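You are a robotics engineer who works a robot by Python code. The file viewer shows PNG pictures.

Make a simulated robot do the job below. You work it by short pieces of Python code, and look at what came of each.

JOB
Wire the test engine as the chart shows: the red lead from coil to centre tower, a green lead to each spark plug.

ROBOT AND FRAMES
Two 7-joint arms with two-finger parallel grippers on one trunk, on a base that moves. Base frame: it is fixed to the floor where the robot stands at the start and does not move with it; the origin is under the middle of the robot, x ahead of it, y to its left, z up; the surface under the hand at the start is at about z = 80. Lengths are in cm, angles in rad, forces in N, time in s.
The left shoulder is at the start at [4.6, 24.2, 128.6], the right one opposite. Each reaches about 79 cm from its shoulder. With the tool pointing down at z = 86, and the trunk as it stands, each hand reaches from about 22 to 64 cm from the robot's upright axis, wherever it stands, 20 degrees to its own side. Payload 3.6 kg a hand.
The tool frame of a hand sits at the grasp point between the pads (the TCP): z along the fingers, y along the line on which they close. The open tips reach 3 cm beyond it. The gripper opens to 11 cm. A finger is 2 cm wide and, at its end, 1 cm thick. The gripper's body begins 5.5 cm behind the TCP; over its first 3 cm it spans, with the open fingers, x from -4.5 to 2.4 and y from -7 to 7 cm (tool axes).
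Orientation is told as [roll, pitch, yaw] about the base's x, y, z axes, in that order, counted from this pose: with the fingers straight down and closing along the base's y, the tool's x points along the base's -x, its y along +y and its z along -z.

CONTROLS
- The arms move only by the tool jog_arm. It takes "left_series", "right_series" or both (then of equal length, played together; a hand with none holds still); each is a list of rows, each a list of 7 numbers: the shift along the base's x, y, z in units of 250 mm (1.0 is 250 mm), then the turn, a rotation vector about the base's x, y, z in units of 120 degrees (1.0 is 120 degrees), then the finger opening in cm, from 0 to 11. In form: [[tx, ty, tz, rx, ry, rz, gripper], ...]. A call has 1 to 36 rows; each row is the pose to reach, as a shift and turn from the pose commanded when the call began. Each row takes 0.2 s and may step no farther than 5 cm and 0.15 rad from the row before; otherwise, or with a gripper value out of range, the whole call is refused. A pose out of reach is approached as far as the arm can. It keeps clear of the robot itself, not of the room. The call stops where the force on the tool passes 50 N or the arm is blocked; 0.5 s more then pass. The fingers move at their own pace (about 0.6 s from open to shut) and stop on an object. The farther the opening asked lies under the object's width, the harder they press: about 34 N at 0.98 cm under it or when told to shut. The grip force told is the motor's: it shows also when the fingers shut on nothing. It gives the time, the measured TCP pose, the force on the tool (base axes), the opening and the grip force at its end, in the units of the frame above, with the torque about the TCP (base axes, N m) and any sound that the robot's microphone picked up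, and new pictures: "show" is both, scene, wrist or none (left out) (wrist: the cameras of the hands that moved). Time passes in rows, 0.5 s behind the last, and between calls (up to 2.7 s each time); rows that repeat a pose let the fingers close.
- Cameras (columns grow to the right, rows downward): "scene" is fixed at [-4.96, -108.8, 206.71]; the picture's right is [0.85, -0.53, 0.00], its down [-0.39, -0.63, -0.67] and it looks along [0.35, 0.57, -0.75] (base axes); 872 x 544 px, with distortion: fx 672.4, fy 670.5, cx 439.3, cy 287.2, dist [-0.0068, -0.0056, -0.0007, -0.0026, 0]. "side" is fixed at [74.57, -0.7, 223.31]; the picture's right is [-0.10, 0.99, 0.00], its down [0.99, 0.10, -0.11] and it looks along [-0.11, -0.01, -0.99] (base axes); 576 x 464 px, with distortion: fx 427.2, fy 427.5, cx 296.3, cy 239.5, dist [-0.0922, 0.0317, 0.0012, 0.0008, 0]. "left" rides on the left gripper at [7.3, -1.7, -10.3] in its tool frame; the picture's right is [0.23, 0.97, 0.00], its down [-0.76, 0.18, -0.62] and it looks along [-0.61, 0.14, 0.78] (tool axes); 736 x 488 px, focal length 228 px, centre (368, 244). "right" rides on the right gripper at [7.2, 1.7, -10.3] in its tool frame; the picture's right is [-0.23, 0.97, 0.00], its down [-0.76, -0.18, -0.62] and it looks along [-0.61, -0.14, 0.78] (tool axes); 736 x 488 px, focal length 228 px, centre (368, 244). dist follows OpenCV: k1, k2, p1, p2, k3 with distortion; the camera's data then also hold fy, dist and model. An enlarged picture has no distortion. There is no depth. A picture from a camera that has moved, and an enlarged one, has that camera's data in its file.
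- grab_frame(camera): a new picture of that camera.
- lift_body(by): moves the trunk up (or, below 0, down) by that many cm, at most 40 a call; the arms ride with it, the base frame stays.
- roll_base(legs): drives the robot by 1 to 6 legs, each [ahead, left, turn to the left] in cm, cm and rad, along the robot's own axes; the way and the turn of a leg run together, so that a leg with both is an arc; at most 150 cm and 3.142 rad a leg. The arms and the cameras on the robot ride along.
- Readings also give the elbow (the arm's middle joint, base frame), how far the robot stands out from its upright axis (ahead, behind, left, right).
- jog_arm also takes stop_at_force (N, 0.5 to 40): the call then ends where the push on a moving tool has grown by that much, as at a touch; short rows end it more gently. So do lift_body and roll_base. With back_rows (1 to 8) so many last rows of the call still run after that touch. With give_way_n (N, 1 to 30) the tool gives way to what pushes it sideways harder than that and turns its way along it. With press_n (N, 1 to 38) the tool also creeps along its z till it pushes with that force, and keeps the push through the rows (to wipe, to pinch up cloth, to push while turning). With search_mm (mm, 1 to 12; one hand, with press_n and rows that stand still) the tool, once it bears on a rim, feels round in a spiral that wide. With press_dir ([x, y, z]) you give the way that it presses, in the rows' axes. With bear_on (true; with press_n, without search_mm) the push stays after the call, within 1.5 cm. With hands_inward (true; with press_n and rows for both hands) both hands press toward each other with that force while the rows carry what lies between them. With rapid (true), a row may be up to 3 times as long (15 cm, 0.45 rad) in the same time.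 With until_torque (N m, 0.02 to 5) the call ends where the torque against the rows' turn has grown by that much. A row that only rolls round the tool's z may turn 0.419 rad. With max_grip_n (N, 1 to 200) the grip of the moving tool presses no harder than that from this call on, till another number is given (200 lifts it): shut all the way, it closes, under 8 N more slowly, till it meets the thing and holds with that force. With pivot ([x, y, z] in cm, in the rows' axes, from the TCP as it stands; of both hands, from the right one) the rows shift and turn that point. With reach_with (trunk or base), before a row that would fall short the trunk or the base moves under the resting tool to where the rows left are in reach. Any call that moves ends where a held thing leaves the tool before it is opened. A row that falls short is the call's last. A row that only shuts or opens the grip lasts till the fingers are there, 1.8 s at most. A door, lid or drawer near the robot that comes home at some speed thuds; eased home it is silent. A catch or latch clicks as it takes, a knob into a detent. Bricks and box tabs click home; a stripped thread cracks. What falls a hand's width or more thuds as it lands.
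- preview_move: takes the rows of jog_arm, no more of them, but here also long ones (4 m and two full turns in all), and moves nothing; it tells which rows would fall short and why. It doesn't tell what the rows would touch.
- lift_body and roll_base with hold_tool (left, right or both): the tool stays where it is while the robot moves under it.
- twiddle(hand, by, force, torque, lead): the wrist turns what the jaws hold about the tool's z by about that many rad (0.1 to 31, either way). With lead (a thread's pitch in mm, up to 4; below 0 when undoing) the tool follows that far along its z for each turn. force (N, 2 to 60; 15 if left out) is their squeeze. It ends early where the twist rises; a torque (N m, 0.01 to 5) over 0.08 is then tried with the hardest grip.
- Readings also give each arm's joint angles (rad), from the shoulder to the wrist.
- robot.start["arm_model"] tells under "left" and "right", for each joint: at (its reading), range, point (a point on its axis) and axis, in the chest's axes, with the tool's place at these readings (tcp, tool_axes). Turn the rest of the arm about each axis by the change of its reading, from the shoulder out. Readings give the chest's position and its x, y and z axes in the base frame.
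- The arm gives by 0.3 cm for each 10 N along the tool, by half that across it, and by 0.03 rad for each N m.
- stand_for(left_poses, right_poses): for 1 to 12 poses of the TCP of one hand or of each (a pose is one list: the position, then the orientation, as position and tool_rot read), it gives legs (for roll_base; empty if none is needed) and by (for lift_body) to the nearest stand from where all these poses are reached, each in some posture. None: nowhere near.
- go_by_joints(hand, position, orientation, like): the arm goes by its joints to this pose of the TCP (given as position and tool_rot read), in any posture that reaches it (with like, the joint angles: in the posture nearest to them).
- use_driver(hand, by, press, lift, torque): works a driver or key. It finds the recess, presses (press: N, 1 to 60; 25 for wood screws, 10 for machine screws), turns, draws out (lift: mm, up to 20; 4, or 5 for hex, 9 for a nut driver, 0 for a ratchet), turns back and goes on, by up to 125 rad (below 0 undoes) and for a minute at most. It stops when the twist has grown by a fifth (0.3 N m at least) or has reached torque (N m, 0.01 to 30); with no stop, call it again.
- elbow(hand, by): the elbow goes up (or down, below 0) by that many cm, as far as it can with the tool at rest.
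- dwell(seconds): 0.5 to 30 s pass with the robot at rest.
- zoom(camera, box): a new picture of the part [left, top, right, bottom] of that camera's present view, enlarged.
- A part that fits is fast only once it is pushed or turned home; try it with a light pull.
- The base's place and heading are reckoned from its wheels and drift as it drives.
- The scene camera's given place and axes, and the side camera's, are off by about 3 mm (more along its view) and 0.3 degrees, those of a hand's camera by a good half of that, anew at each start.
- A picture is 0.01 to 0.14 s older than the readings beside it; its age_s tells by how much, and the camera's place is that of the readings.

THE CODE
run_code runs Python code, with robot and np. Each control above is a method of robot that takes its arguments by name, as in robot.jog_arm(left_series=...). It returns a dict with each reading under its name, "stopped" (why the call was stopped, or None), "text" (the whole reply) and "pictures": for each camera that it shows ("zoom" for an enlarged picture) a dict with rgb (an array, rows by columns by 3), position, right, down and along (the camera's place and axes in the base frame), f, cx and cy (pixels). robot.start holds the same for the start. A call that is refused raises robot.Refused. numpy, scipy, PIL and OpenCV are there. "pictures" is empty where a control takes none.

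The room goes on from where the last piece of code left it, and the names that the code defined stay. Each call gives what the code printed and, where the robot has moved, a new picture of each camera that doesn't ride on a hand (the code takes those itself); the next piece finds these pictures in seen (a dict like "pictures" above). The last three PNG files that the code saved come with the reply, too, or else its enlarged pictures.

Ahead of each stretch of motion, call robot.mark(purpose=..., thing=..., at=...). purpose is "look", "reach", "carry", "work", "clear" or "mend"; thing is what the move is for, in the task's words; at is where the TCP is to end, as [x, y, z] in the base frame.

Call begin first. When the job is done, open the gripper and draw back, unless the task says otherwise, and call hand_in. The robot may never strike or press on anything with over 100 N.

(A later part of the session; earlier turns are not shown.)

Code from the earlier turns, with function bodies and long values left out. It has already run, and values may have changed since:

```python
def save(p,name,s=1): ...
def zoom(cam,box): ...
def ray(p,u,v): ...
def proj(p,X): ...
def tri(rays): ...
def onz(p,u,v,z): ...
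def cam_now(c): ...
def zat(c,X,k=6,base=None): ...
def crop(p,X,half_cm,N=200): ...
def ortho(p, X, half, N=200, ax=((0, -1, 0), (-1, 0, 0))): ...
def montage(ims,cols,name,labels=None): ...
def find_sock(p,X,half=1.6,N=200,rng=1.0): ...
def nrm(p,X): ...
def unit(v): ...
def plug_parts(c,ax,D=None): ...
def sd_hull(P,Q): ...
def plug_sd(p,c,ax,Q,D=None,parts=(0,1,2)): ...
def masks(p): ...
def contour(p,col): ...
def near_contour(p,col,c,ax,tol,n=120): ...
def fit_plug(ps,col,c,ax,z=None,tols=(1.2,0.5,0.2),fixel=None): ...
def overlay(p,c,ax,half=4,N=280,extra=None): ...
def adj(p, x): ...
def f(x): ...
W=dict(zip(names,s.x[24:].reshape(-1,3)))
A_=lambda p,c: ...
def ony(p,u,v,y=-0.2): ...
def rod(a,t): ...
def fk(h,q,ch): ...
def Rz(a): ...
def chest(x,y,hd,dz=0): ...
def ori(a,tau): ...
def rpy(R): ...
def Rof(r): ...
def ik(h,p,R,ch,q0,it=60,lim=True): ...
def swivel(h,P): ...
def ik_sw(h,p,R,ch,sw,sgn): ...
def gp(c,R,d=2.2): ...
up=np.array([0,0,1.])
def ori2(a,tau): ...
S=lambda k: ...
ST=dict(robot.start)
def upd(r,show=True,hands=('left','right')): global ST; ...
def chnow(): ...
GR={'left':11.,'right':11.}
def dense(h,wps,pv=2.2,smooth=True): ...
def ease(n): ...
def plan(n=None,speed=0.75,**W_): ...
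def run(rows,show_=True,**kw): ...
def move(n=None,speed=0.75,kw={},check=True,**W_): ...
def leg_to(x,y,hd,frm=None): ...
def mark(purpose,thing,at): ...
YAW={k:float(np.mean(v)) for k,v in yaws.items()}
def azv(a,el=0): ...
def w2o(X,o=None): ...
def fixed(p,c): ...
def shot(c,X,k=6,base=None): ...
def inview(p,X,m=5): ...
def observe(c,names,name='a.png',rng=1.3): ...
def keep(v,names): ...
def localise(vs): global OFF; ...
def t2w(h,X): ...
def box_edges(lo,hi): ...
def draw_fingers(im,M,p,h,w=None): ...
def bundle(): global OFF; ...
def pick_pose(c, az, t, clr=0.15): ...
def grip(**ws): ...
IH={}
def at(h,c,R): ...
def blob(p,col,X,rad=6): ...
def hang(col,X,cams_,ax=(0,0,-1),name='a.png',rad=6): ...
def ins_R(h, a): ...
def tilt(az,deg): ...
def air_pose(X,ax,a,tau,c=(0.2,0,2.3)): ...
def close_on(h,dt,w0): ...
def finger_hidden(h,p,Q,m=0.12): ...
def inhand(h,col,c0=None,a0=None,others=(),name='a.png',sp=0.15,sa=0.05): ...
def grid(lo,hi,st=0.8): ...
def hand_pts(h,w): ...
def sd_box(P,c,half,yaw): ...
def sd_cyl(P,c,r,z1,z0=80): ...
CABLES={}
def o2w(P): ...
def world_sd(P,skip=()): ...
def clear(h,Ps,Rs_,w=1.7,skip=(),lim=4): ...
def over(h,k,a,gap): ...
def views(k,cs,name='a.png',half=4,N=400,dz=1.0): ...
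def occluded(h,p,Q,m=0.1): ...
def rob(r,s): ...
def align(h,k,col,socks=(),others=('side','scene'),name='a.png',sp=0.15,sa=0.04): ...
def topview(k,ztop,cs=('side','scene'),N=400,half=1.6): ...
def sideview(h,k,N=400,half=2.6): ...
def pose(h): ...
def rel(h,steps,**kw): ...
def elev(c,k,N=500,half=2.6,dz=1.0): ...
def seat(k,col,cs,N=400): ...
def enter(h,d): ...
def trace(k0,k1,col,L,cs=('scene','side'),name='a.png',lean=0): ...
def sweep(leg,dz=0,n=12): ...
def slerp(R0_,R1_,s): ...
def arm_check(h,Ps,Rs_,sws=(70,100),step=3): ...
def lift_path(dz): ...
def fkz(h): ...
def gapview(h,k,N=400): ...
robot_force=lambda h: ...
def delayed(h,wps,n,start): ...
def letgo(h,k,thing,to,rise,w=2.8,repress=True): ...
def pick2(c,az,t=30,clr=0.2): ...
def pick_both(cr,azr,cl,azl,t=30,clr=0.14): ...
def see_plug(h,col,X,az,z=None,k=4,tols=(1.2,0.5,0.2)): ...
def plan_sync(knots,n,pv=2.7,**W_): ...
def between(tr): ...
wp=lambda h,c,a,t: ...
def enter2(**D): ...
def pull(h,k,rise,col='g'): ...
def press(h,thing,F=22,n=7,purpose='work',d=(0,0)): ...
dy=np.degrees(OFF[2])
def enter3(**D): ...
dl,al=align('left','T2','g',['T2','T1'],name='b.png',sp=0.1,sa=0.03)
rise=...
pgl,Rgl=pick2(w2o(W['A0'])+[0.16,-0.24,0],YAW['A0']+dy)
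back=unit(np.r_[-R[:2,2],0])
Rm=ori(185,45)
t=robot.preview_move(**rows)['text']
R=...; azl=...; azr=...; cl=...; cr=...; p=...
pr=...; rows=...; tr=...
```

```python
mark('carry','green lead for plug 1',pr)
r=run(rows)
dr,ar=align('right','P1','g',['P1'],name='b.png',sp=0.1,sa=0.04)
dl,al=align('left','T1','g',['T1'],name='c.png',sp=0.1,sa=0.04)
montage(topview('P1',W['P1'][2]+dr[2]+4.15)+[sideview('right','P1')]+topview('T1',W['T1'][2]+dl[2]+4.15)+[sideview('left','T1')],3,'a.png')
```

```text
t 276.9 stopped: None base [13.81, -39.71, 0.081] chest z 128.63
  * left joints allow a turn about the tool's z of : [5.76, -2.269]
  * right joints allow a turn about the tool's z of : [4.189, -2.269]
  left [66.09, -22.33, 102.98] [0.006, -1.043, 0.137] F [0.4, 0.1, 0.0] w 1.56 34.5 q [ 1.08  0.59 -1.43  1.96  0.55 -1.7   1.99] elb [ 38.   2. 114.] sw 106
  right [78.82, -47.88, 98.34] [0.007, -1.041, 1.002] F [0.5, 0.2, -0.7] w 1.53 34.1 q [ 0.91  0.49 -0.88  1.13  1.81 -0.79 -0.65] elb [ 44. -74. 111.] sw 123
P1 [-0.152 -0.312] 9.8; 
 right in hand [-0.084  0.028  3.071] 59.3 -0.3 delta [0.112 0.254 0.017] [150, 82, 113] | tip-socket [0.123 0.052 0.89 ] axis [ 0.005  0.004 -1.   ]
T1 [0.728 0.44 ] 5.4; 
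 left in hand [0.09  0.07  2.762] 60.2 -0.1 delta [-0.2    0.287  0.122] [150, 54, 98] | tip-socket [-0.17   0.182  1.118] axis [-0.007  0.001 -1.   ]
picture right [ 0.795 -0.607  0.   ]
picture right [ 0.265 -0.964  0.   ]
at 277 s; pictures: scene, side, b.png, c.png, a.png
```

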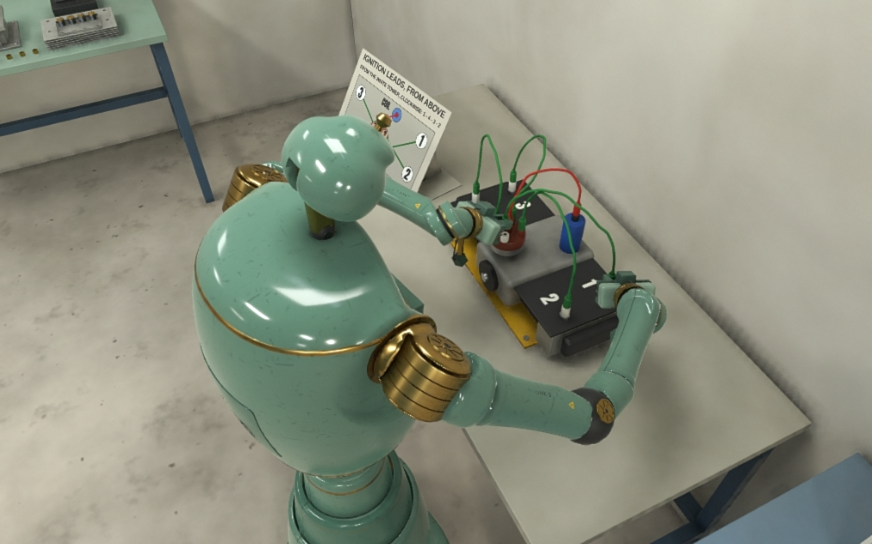

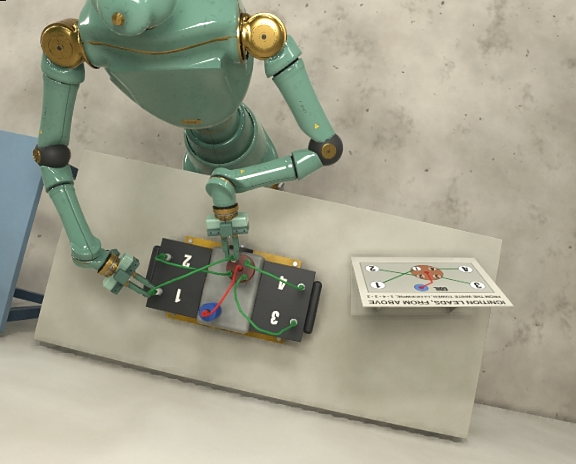

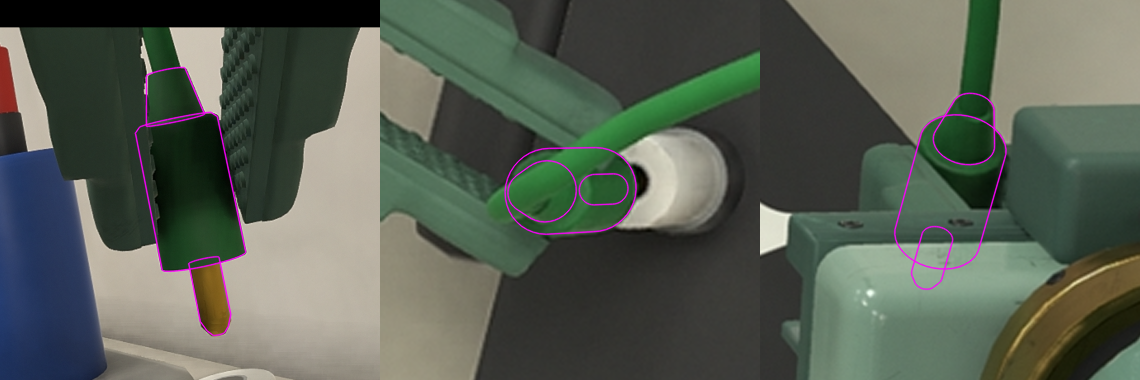

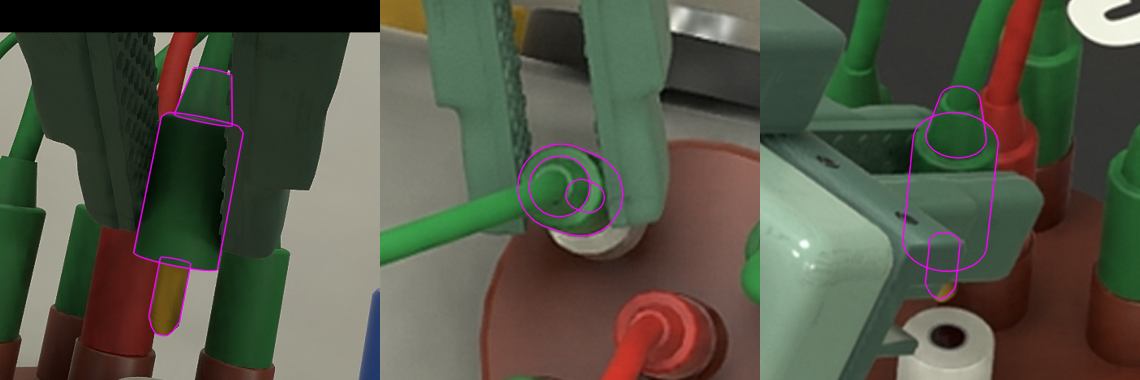

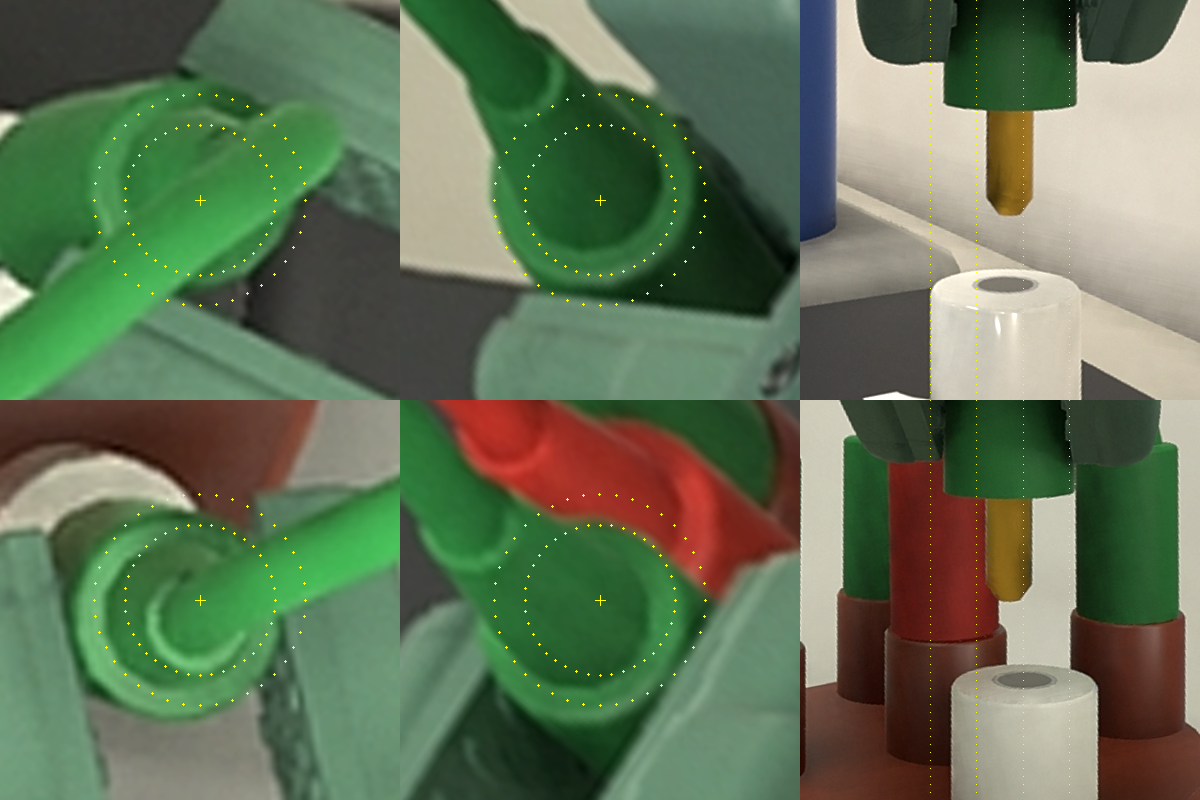

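```python
r=enter3(left=([-0.15,0.14,1.1],al),right=([0.12,0.02,0.8],ar))
dl,al=align('left','T1','g',[],name='b.png',sp=0.06,sa=0.02)
montage(topview('T1',W['T1'][2]+dl[2]+4.15)+[sideview('left','T1')],3,'c.png')
if np.linalg.norm(dl[:2])<0.18:
    r=press('left','green lead for plug 1',d=-0.7*dl[:2])
    if 'snap' in str(r.get('heard')): rise=pull('left','T1',1.25*ST['left_force'][2]/20)
    else: montage([sideview('left','T1')],1,'a.png')
```

```text
t 277.8 stopped: None base [13.81, -39.71, 0.081] chest z 128.62
  * left joints allow a turn about the tool's z of : [5.76, -2.269]
  * right joints allow a turn about the tool's z of : [4.189, -2.269]
  left [66.07, -22.31, 102.18] [-0.004, -1.049, 0.145] F [0.3, -0.1, 0.1] w 1.56 33.9 q [ 1.06  0.59 -1.44  1.94  0.52 -1.68  2.  ] elb [ 38.   2. 114.] sw 106
  right [78.49, -47.84, 97.62] [0.007, -1.041, 1.005] F [-0.5, 0.6, -0.3] w 1.53 34.3 q [ 0.9   0.49 -0.88  1.13  1.81 -0.78 -0.67] elb [ 43. -74. 111.] sw 123

 left in hand [0.109 0.067 2.749] 60.3 -0.1 delta [-0.216  0.178  0.086] [150, 42, 92] | tip-socket [-0.2    0.141  0.303] axis [-0.003 -0.004 -1.   ]
picture right [ 0.258 -0.966  0.   ]
at 278 s; pictures: scene, side, b.png, c.png
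```

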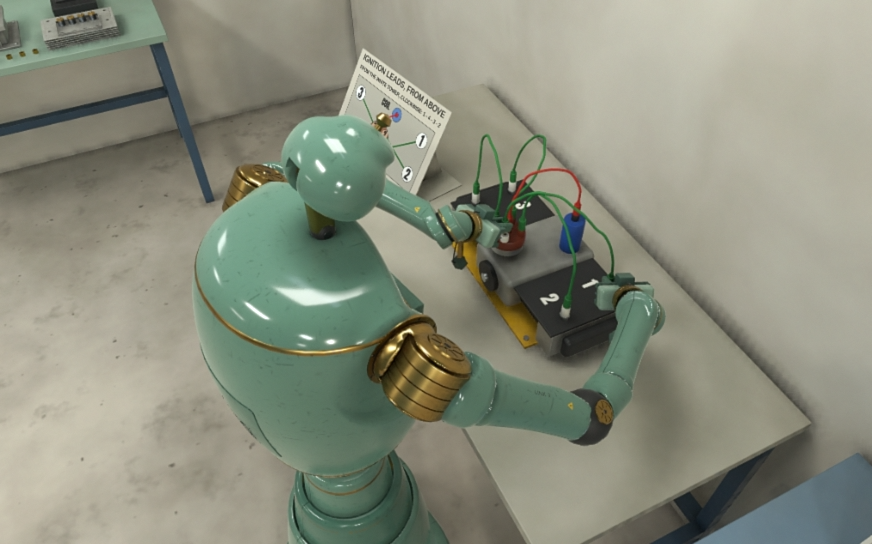

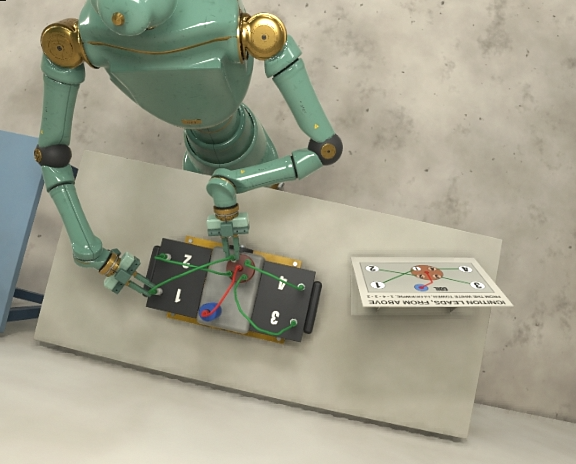

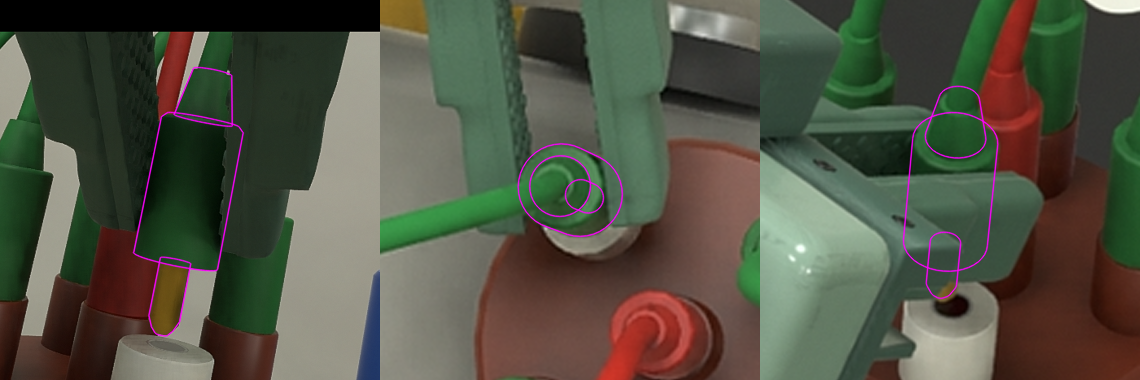

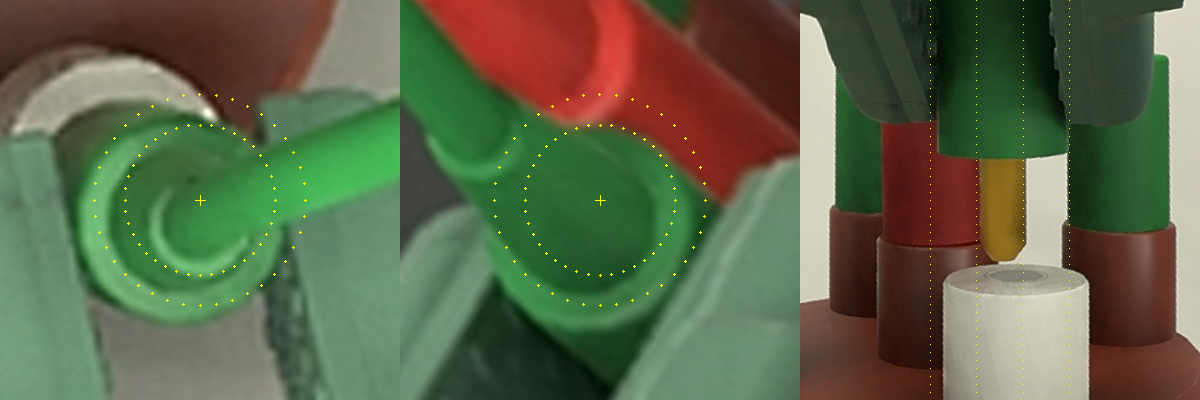

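```python
print(pose('left')[0],pose('right')[0])
print({k:ST[k] for k in ST if 'force' in k})
```

```text
[ 66.163 -22.282 102.333] [ 78.522 -47.896  97.63 ]
{'left_force': [0.3, -0.1, 0.1], 'left_gripper_force': 33.9, 'right_force': [-0.5, 0.6, -0.3], 'right_gripper_force': 34.3, 'left_mean force': [-0.4, 0.29, 0.64], 'right_mean force': [0.15, 0.29, 0.16]}
at 278 s; pictures: none, as the robot has not moved
```

```python
dl,al=align('left','T1','g',['T1'],name='a.png')
dr,ar=align('right','P1','g',['P1'],name='b.png')
montage([sideview('left','T1'),sideview('right','P1')]+topview('T1',W['T1'][2]+0.3+4.15)+topview('P1',W['P1'][2]+0.25+4.15),3,'c.png')
```

```text
T1 [ 0.136 -0.184] 2.8; 
 left in hand [0.132 0.057 2.693] 60.6 -0.0 delta [-0.167  0.197  0.084] [150, 44, 92] | tip-socket [-0.226  0.143  0.309] axis [-0.009 -0.004 -1.   ]
P1 [-0.184 -0.424] 6.8; 
 right in hand [-0.118 -0.008  3.149] 59.4 -0.3 delta [-0.003  0.18   0.07 ] [150, 95, 121] | tip-socket [-0.056  0.068  0.353] axis [ 0.004  0.003 -1.   ]
picture right [ 0.258 -0.966  0.   ]
picture right [ 0.791 -0.612  0.   ]
at 278 s; pictures: a.png, b.png, c.png
```

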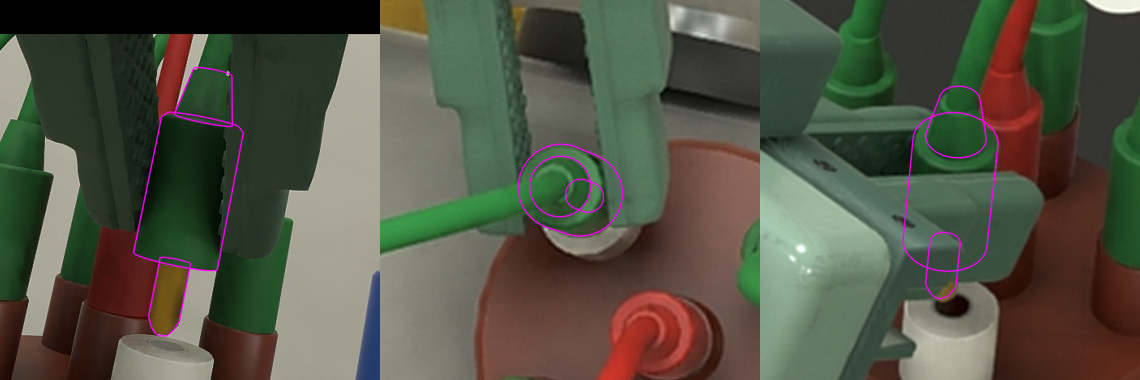

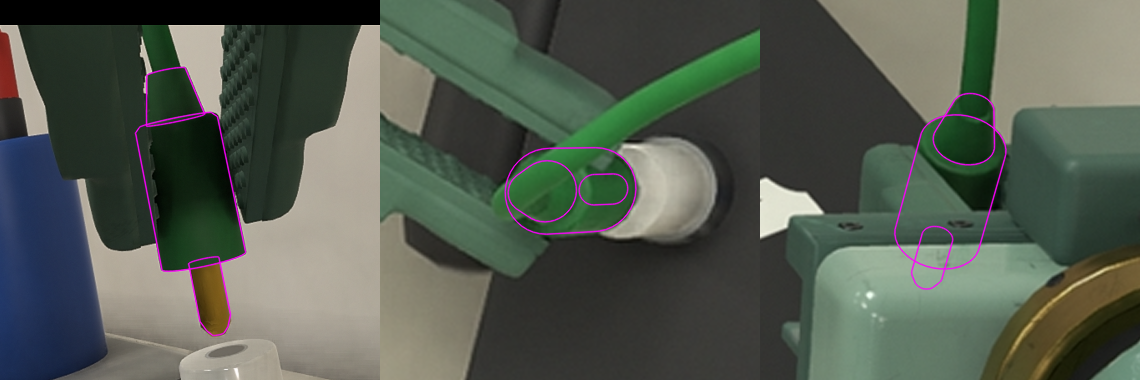

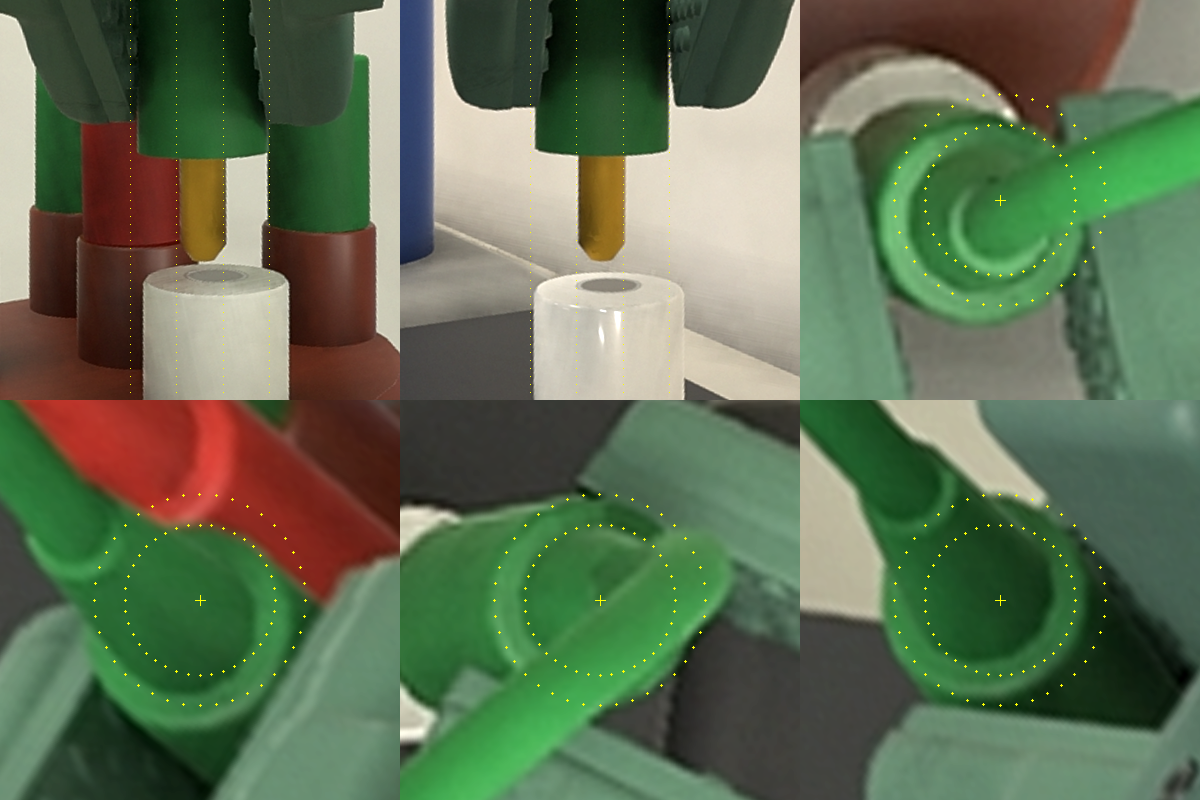

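```python
pL=pose('left')[0]
mark('carry','green lead for plug 1',pL+[0.19,-0.17,-0.15])
def row(h,s): return [*(np.array(s)/25),0,0,0,GR[h]]
r=run({'left_series':[row('left',(0.19,-0.17,-0.15))]*2,'right_series':[row('right',(0.06,-0.08,-0.15))]*2})
dl,al=align('left','T1','g',['T1'],name='a.png')
dr,ar=align('right','P1','g',['P1'],name='b.png')
montage([sideview('left','T1'),sideview('right','P1')]+topview('T1',W['T1'][2]+0.15+4.15)+topview('P1',W['P1'][2]+0.15+4.15),3,'c.png')
```

```text
t 278.6 stopped: None base [13.81, -39.71, 0.081] chest z 128.63
  * left joints allow a turn about the tool's z of : [5.76, -2.269]
  * right joints allow a turn about the tool's z of : [4.189, -2.269]
  left [66.36, -22.52, 102.03] [-0.004, -1.049, 0.145] F [-0.1, 0.0, -0.8] w 1.56 33.6 q [ 1.06  0.58 -1.44  1.93  0.51 -1.67  2.  ] elb [ 38.   2. 114.] sw 106
  right [78.61, -47.95, 97.57] [0.006, -1.042, 1.001] F [0.2, -0.7, 0.4] w 1.53 33.9 q [ 0.9   0.48 -0.87  1.12  1.81 -0.78 -0.68] elb [ 44. -74. 110.] sw 123
T1 [-0.6   -0.248] 4.3; 
 left in hand [0.172 0.075 2.644] 60.5 0.1 delta [-0.063  0.126  0.204] [150, 40, 98] | tip-socket [0.092 0.006 0.099] axis [-0.007 -0.002 -1.   ]
P1 [-0.216 -0.424] 6.1; 
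 right in hand [-0.102  0.049  3.172] 59.4 -0.2 delta [-0.033  0.107  0.089] [150, 95, 113] | tip-socket [-0.013 -0.018  0.203] axis [ 0.003  0.004 -1.   ]
picture right [ 0.268 -0.963  0.   ]
picture right [ 0.793 -0.609  0.   ]
at 279 s; pictures: scene, side, a.png, b.png, c.png
```

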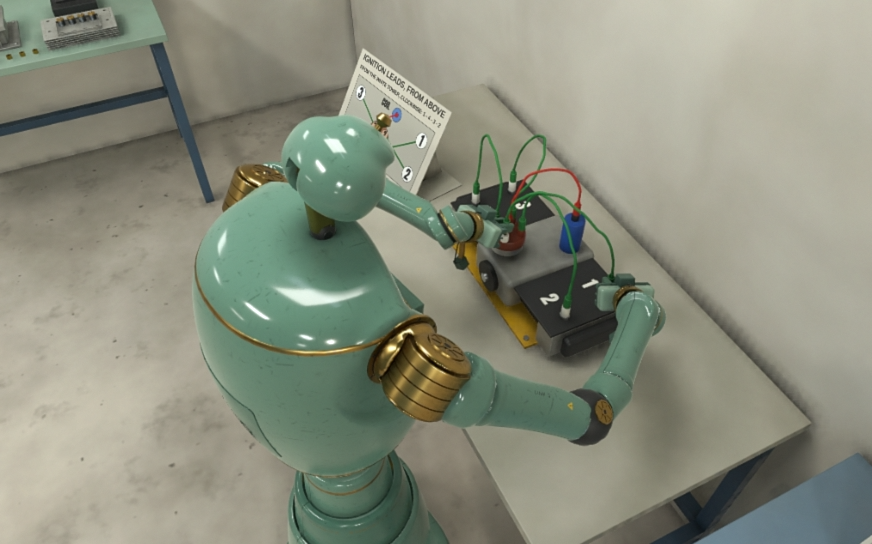

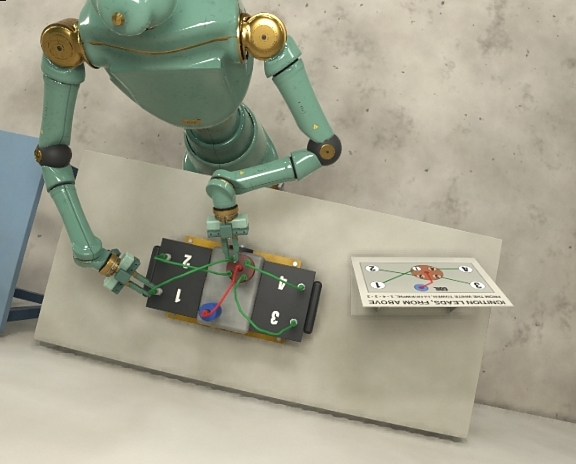

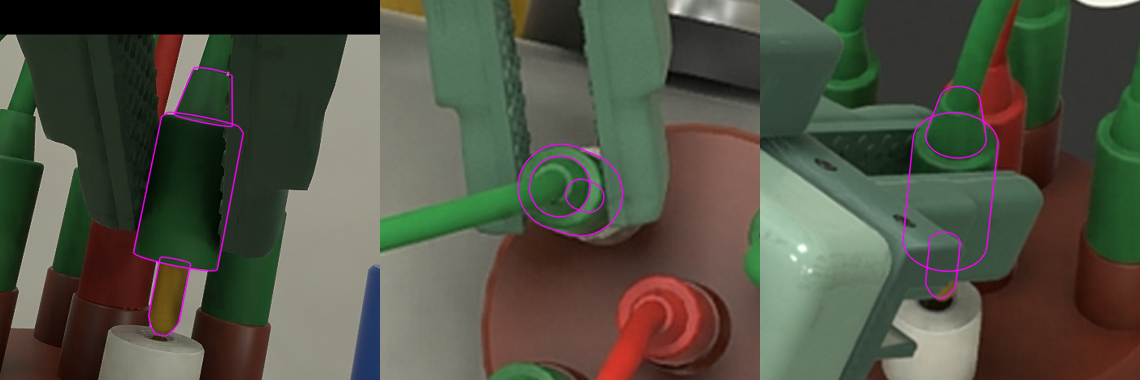

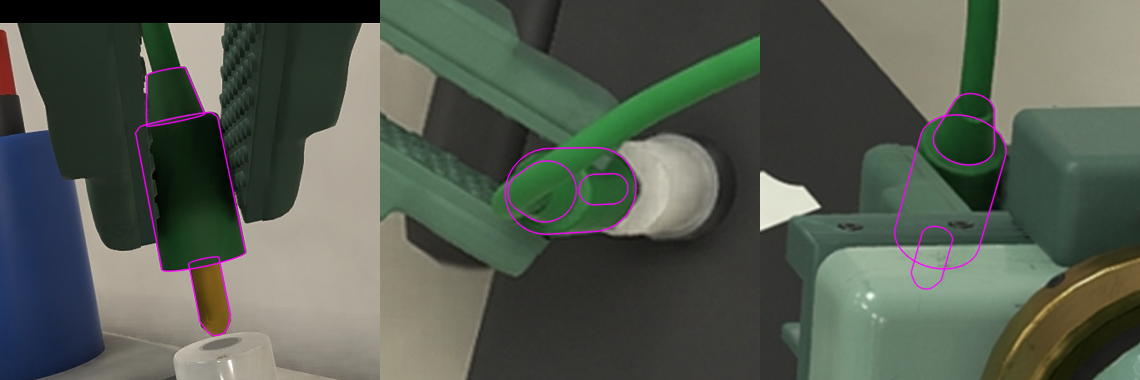

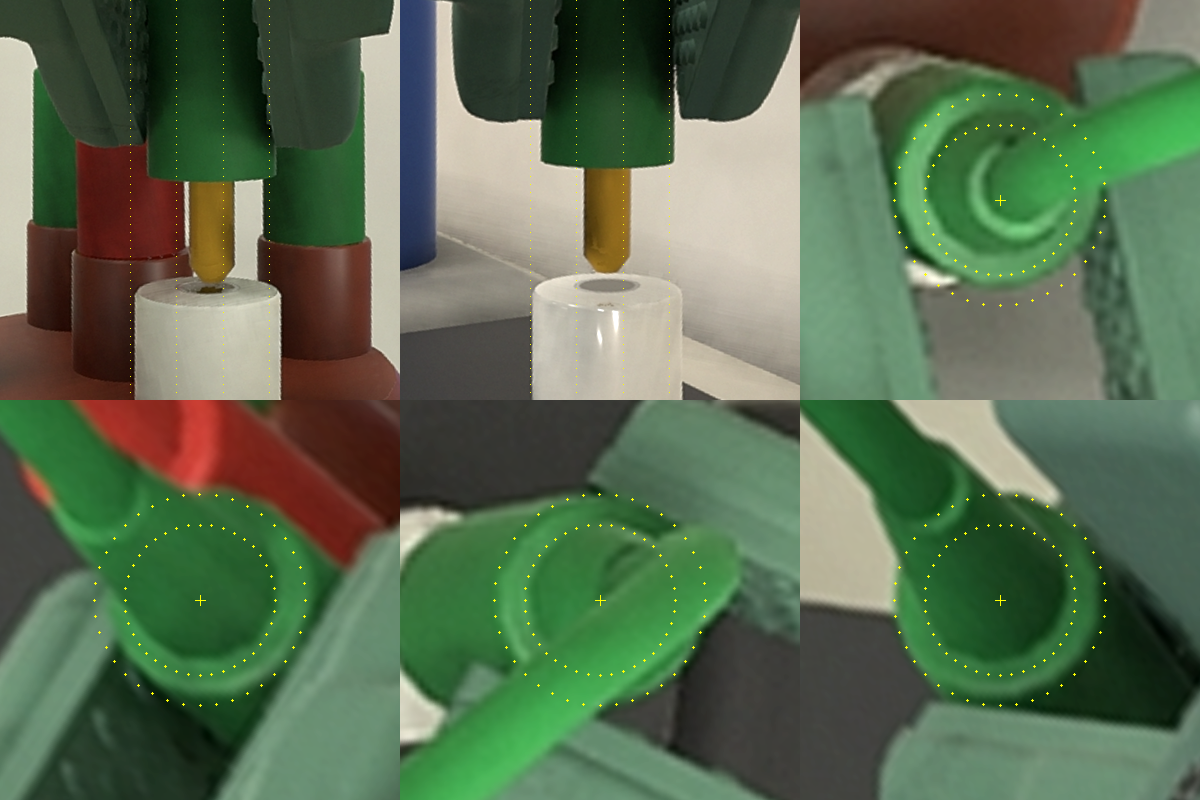

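```python
r=press('left','green lead for plug 1',d=(-0.09,0.01))
print(r.get('heard'))
if 'snap' in str(r.get('heard')):
    riseL=pull('left','T1',1.25*ST['left_force'][2]/20)
else:
    montage([gapview('left','T1'),sideview('left','T1')]+seat('T1','g',['scene']),4,'a.png')
```

```text
t 280.5 stopped: None base [13.81, -39.71, 0.081] chest z 128.57
  * left_mean force : [-1.64, -0.44, 12.71]
  * right_mean force : [-0.15, -0.15, 0.21]
  * left joints allow a turn about the tool's z of : [5.76, -2.269]
  * heard : snap
  left [66.29, -22.39, 100.54] [-0.003, -1.068, 0.144] F [-1.4, 0.9, 16.6] w 1.56 34.1 q [ 1.03  0.57 -1.46  1.89  0.44 -1.63  2.01] elb [ 38.   1. 113.] sw 106
snap
t 281.8 stopped: None base [13.81, -39.71, 0.081] chest z 128.66
  * left joints allow a turn about the tool's z of : [5.76, -2.269]
  left [66.28, -22.51, 100.53] [-0.004, -1.042, 0.144] F [-2.6, -2.1, -2.8] w 1.56 33.9 q [ 1.03  0.58 -1.45  1.9   0.47 -1.64  1.99] elb [ 38.   1. 113.] sw 106
rise 1.0375
at 282 s; pictures: scene, side, a.png
```

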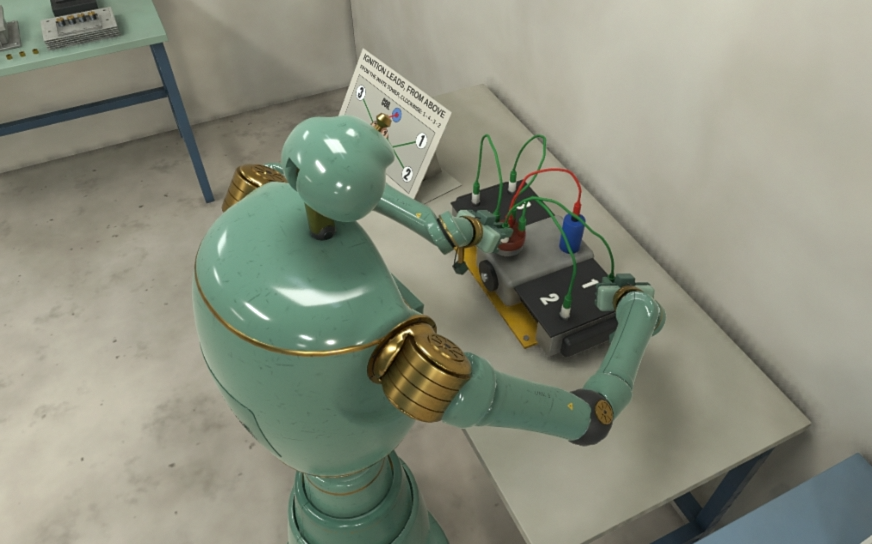

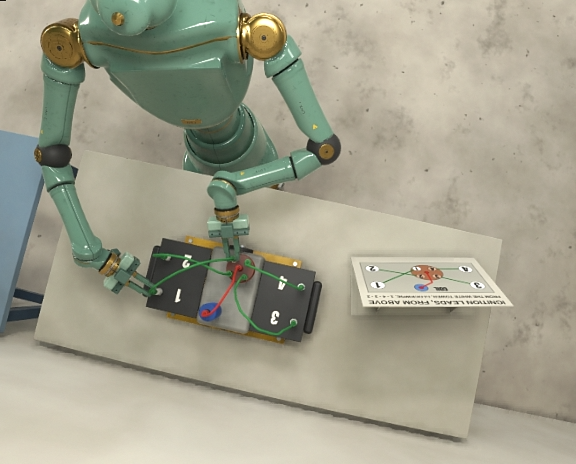

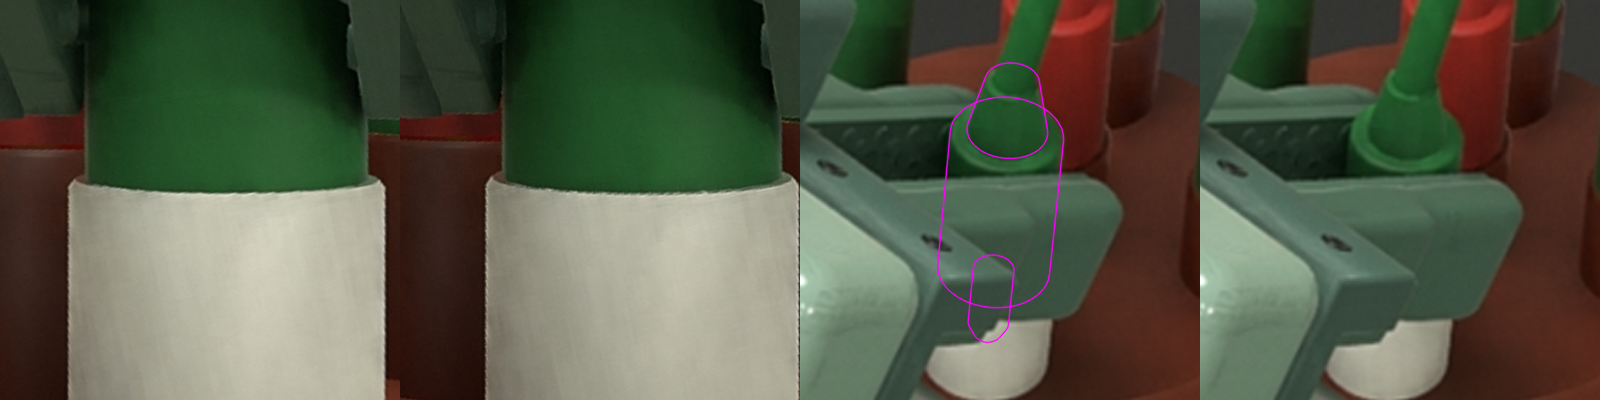

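```python
letgo('left','T1','green lead for plug 1',np.array([52,-24,110.]),riseL,w=2.4,repress=False)
dr,ar=align('right','P1','g',['P1'],name='b.png')
montage([sideview('right','P1')]+topview('P1',W['P1'][2]+0.15+4.15),3,'a.png')
```

```text
t 282.9 stopped: None base [13.81, -39.71, 0.083] chest z 128.68
  * left_mean force : [0.2, -0.32, -0.5]
  * right_mean force : [0.0, -0.17, -0.11]
  * left joints allow a turn about the tool's z of : [5.76, -2.269]
  left [66.19, -22.35, 100.65] [0.009, -1.05, 0.135] F [-0.1, 0.3, -0.6] w 2.35 0.1 q [ 1.03  0.58 -1.45  1.9   0.46 -1.64  2.  ] elb [ 38.   1. 113.] sw 106
picture right [ 0.264 -0.964  0.   ]
P1 [-0.232 -0.456] 5.7; 
 right in hand [-0.102  0.002  3.185] 59.7 -0.2 delta [-0.041  0.098  0.064] [150, 93, 110] | tip-socket [-0.016 -0.026  0.185] axis [-0.  0. -1.]
picture right [ 0.793 -0.609  0.   ]
at 283 s; pictures: scene, side, c.png, b.png, a.png
```

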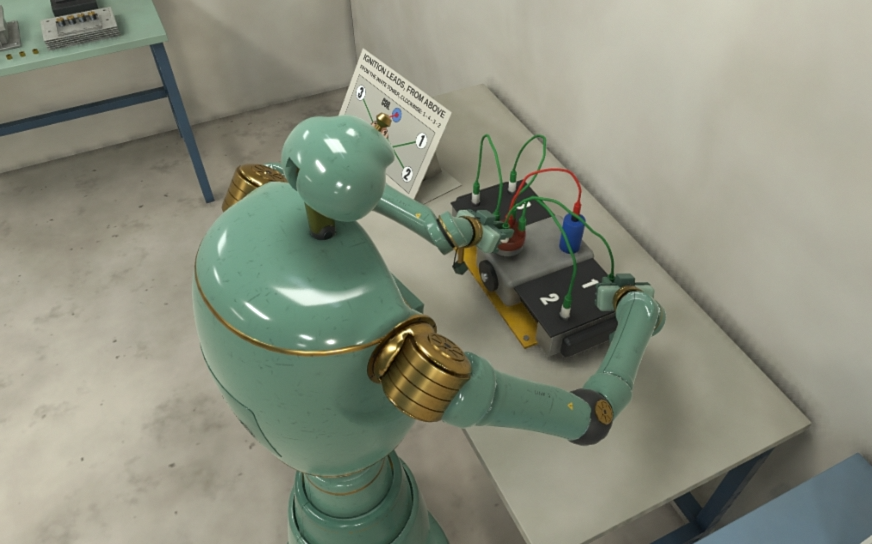

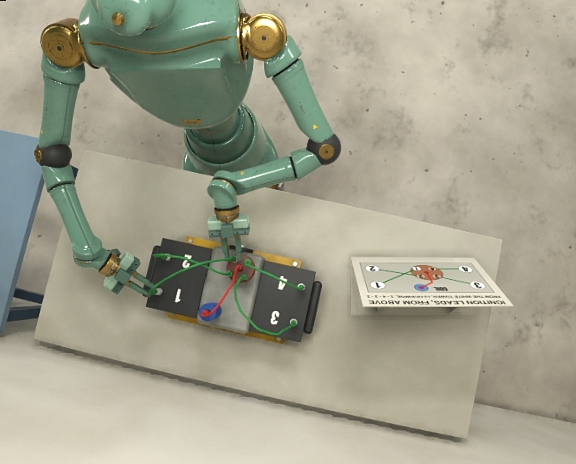

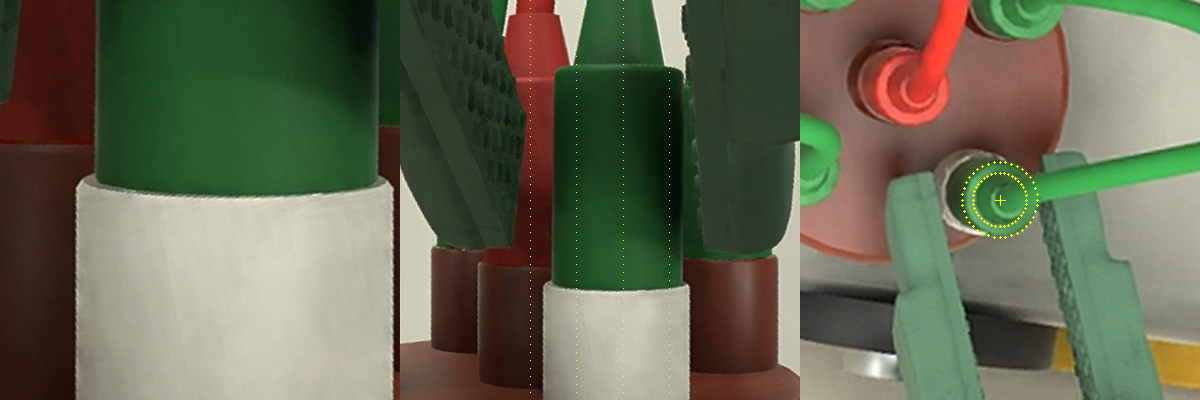

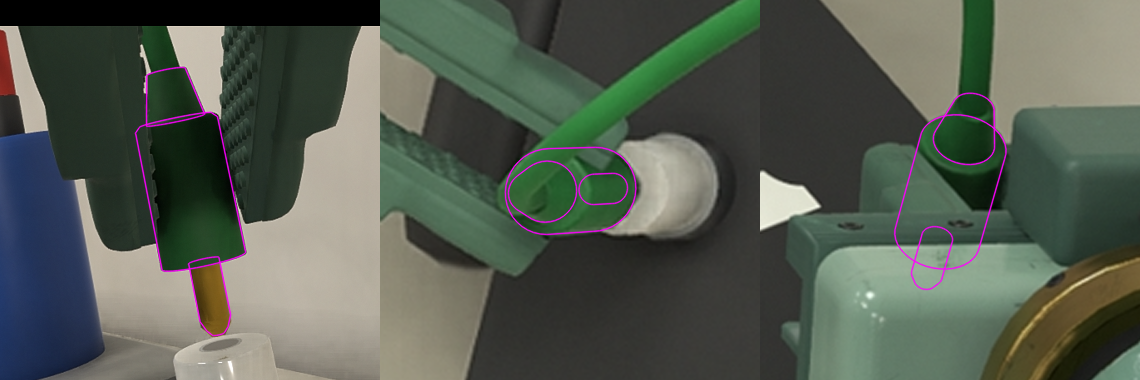

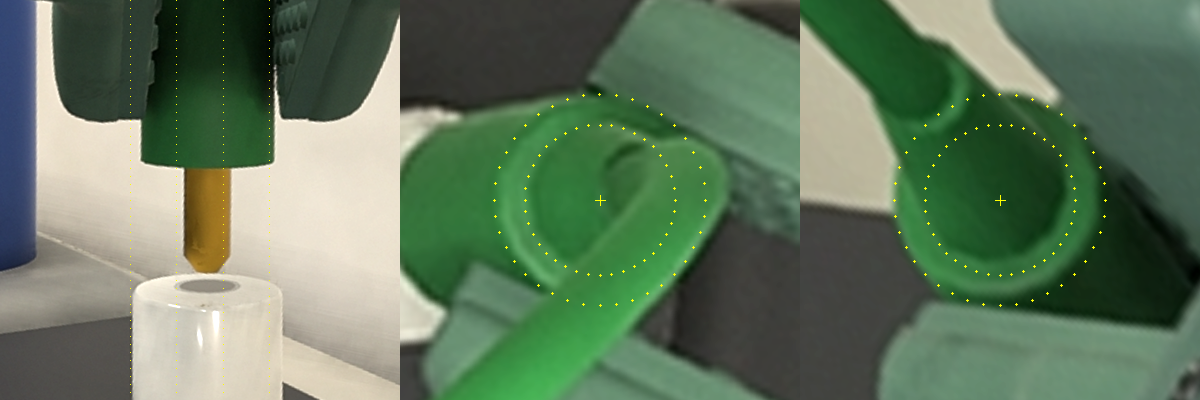

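```python
r=press('right','green lead for plug 1',d=(0.0,0.0))
print(r.get('heard'))
if 'snap' in str(r.get('heard')):
    riseR=pull('right','P1',1.2*ST['right_force'][2]/20)
else:
    montage([gapview('right','P1'),sideview('right','P1')]+seat('P1','g',['scene']),4,'a.png')
```

```text
t 284.6 stopped: None base [13.81, -39.71, 0.081] chest z 128.66
  * left_mean force : [0.11, -0.12, 0.14]
  * right_mean force : [-3.05, -0.73, 14.19]
  * right joints allow a turn about the tool's z of : [4.363, -2.269]
  * heard : snap
  right [78.74, -47.94, 95.78] [0.002, -1.06, 1.007] F [-3.2, -1.4, 18.9] w 1.53 33.7 q [ 0.87  0.44 -0.83  1.05  1.86 -0.78 -0.79] elb [ 43. -72. 110.] sw 126
snap
t 285.5 stopped: None base [13.81, -39.71, 0.083] chest z 128.59
  * right joints allow a turn about the tool's z of : [4.363, -2.269]
  right [78.78, -47.9, 95.83] [0.009, -1.043, 1.001] F [-1.7, 0.3, -1.0] w 1.53 34.5 q [ 0.88  0.46 -0.85  1.07  1.83 -0.78 -0.74] elb [ 43. -73. 110.] sw 125
t 286.0 stopped: None base [13.81, -39.71, 0.083] chest z 128.6
  * right joints allow a turn about the tool's z of : [4.363, -2.269]
  right [78.64, -47.85, 96.0] [0.009, -1.038, 1.0] F [-0.6, 0.4, -4.7] w 1.53 34.1 q [ 0.88  0.46 -0.85  1.07  1.83 -0.78 -0.74] elb [ 43. -73. 110.] sw 125
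rise 1.2639999999999998
at 286 s; pictures: scene, side, a.png
```

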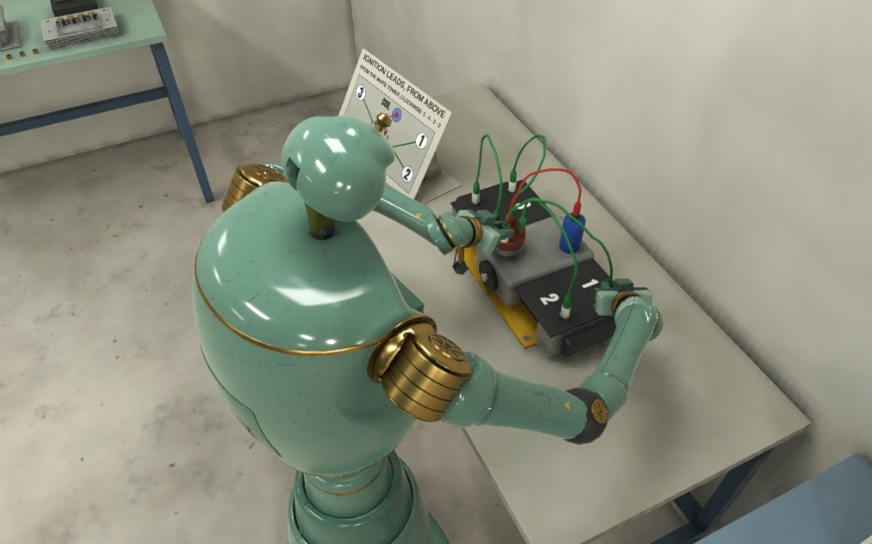

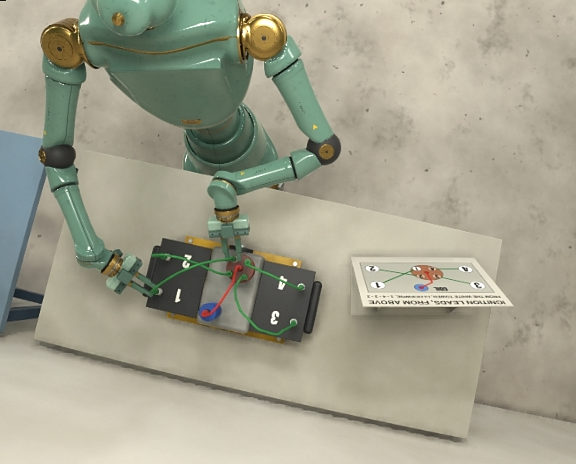

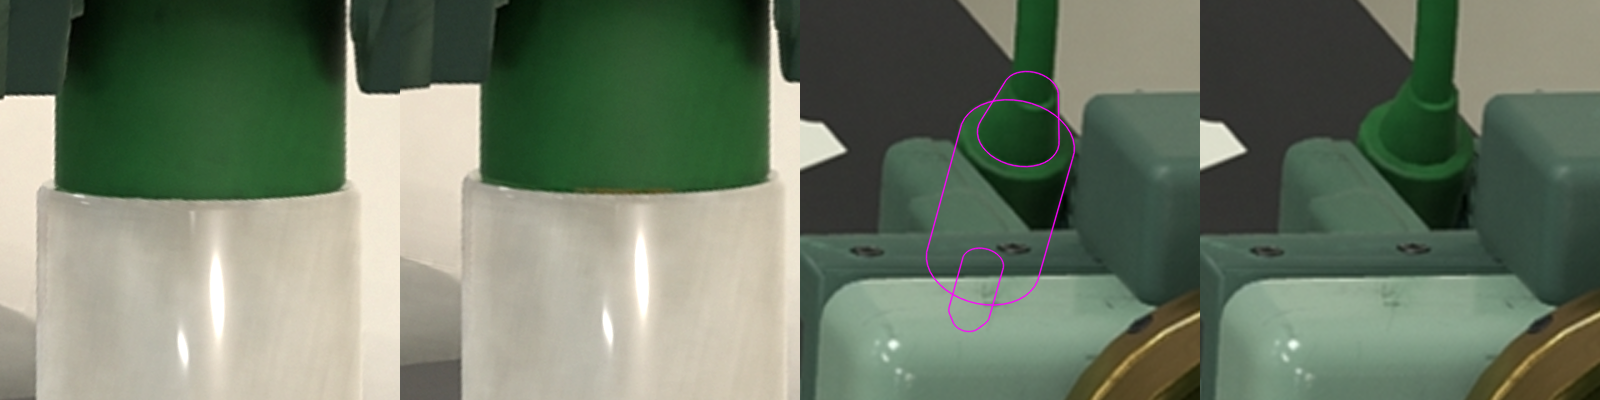

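```python
letgo('right','P1','green lead for plug 1',np.array([64,-62,108.]),riseR,w=2.8,repress=True)
```

```text
t 286.7 stopped: None base [13.8, -39.72, 0.081] chest z 128.73
  * right joints allow a turn about the tool's z of : [4.363, -2.269]
  right [78.57, -47.97, 95.93] [0.0, -1.061, 1.007] F [-3.5, -1.5, 15.8] w 1.53 34.5 q [ 0.87  0.44 -0.83  1.05  1.85 -0.78 -0.79] elb [ 43. -73. 110.] sw 126
t 287.6 stopped: None base [13.81, -39.71, 0.083] chest z 128.63
  * left_mean force : [0.04, -0.16, 0.14]
  * right_mean force : [-0.8, -0.66, 2.0]
  * right joints allow a turn about the tool's z of : [4.363, -2.269]
  right [78.58, -47.89, 95.59] [0.008, -1.042, 1.001] F [-0.3, 0.0, -0.1] w 2.85 0.1 q [ 0.87  0.45 -0.85  1.07  1.82 -0.78 -0.75] elb [ 43. -73. 110.] sw 125
picture right [ 0.789 -0.614  0.   ]
at 288 s; pictures: scene, side, c.png
```

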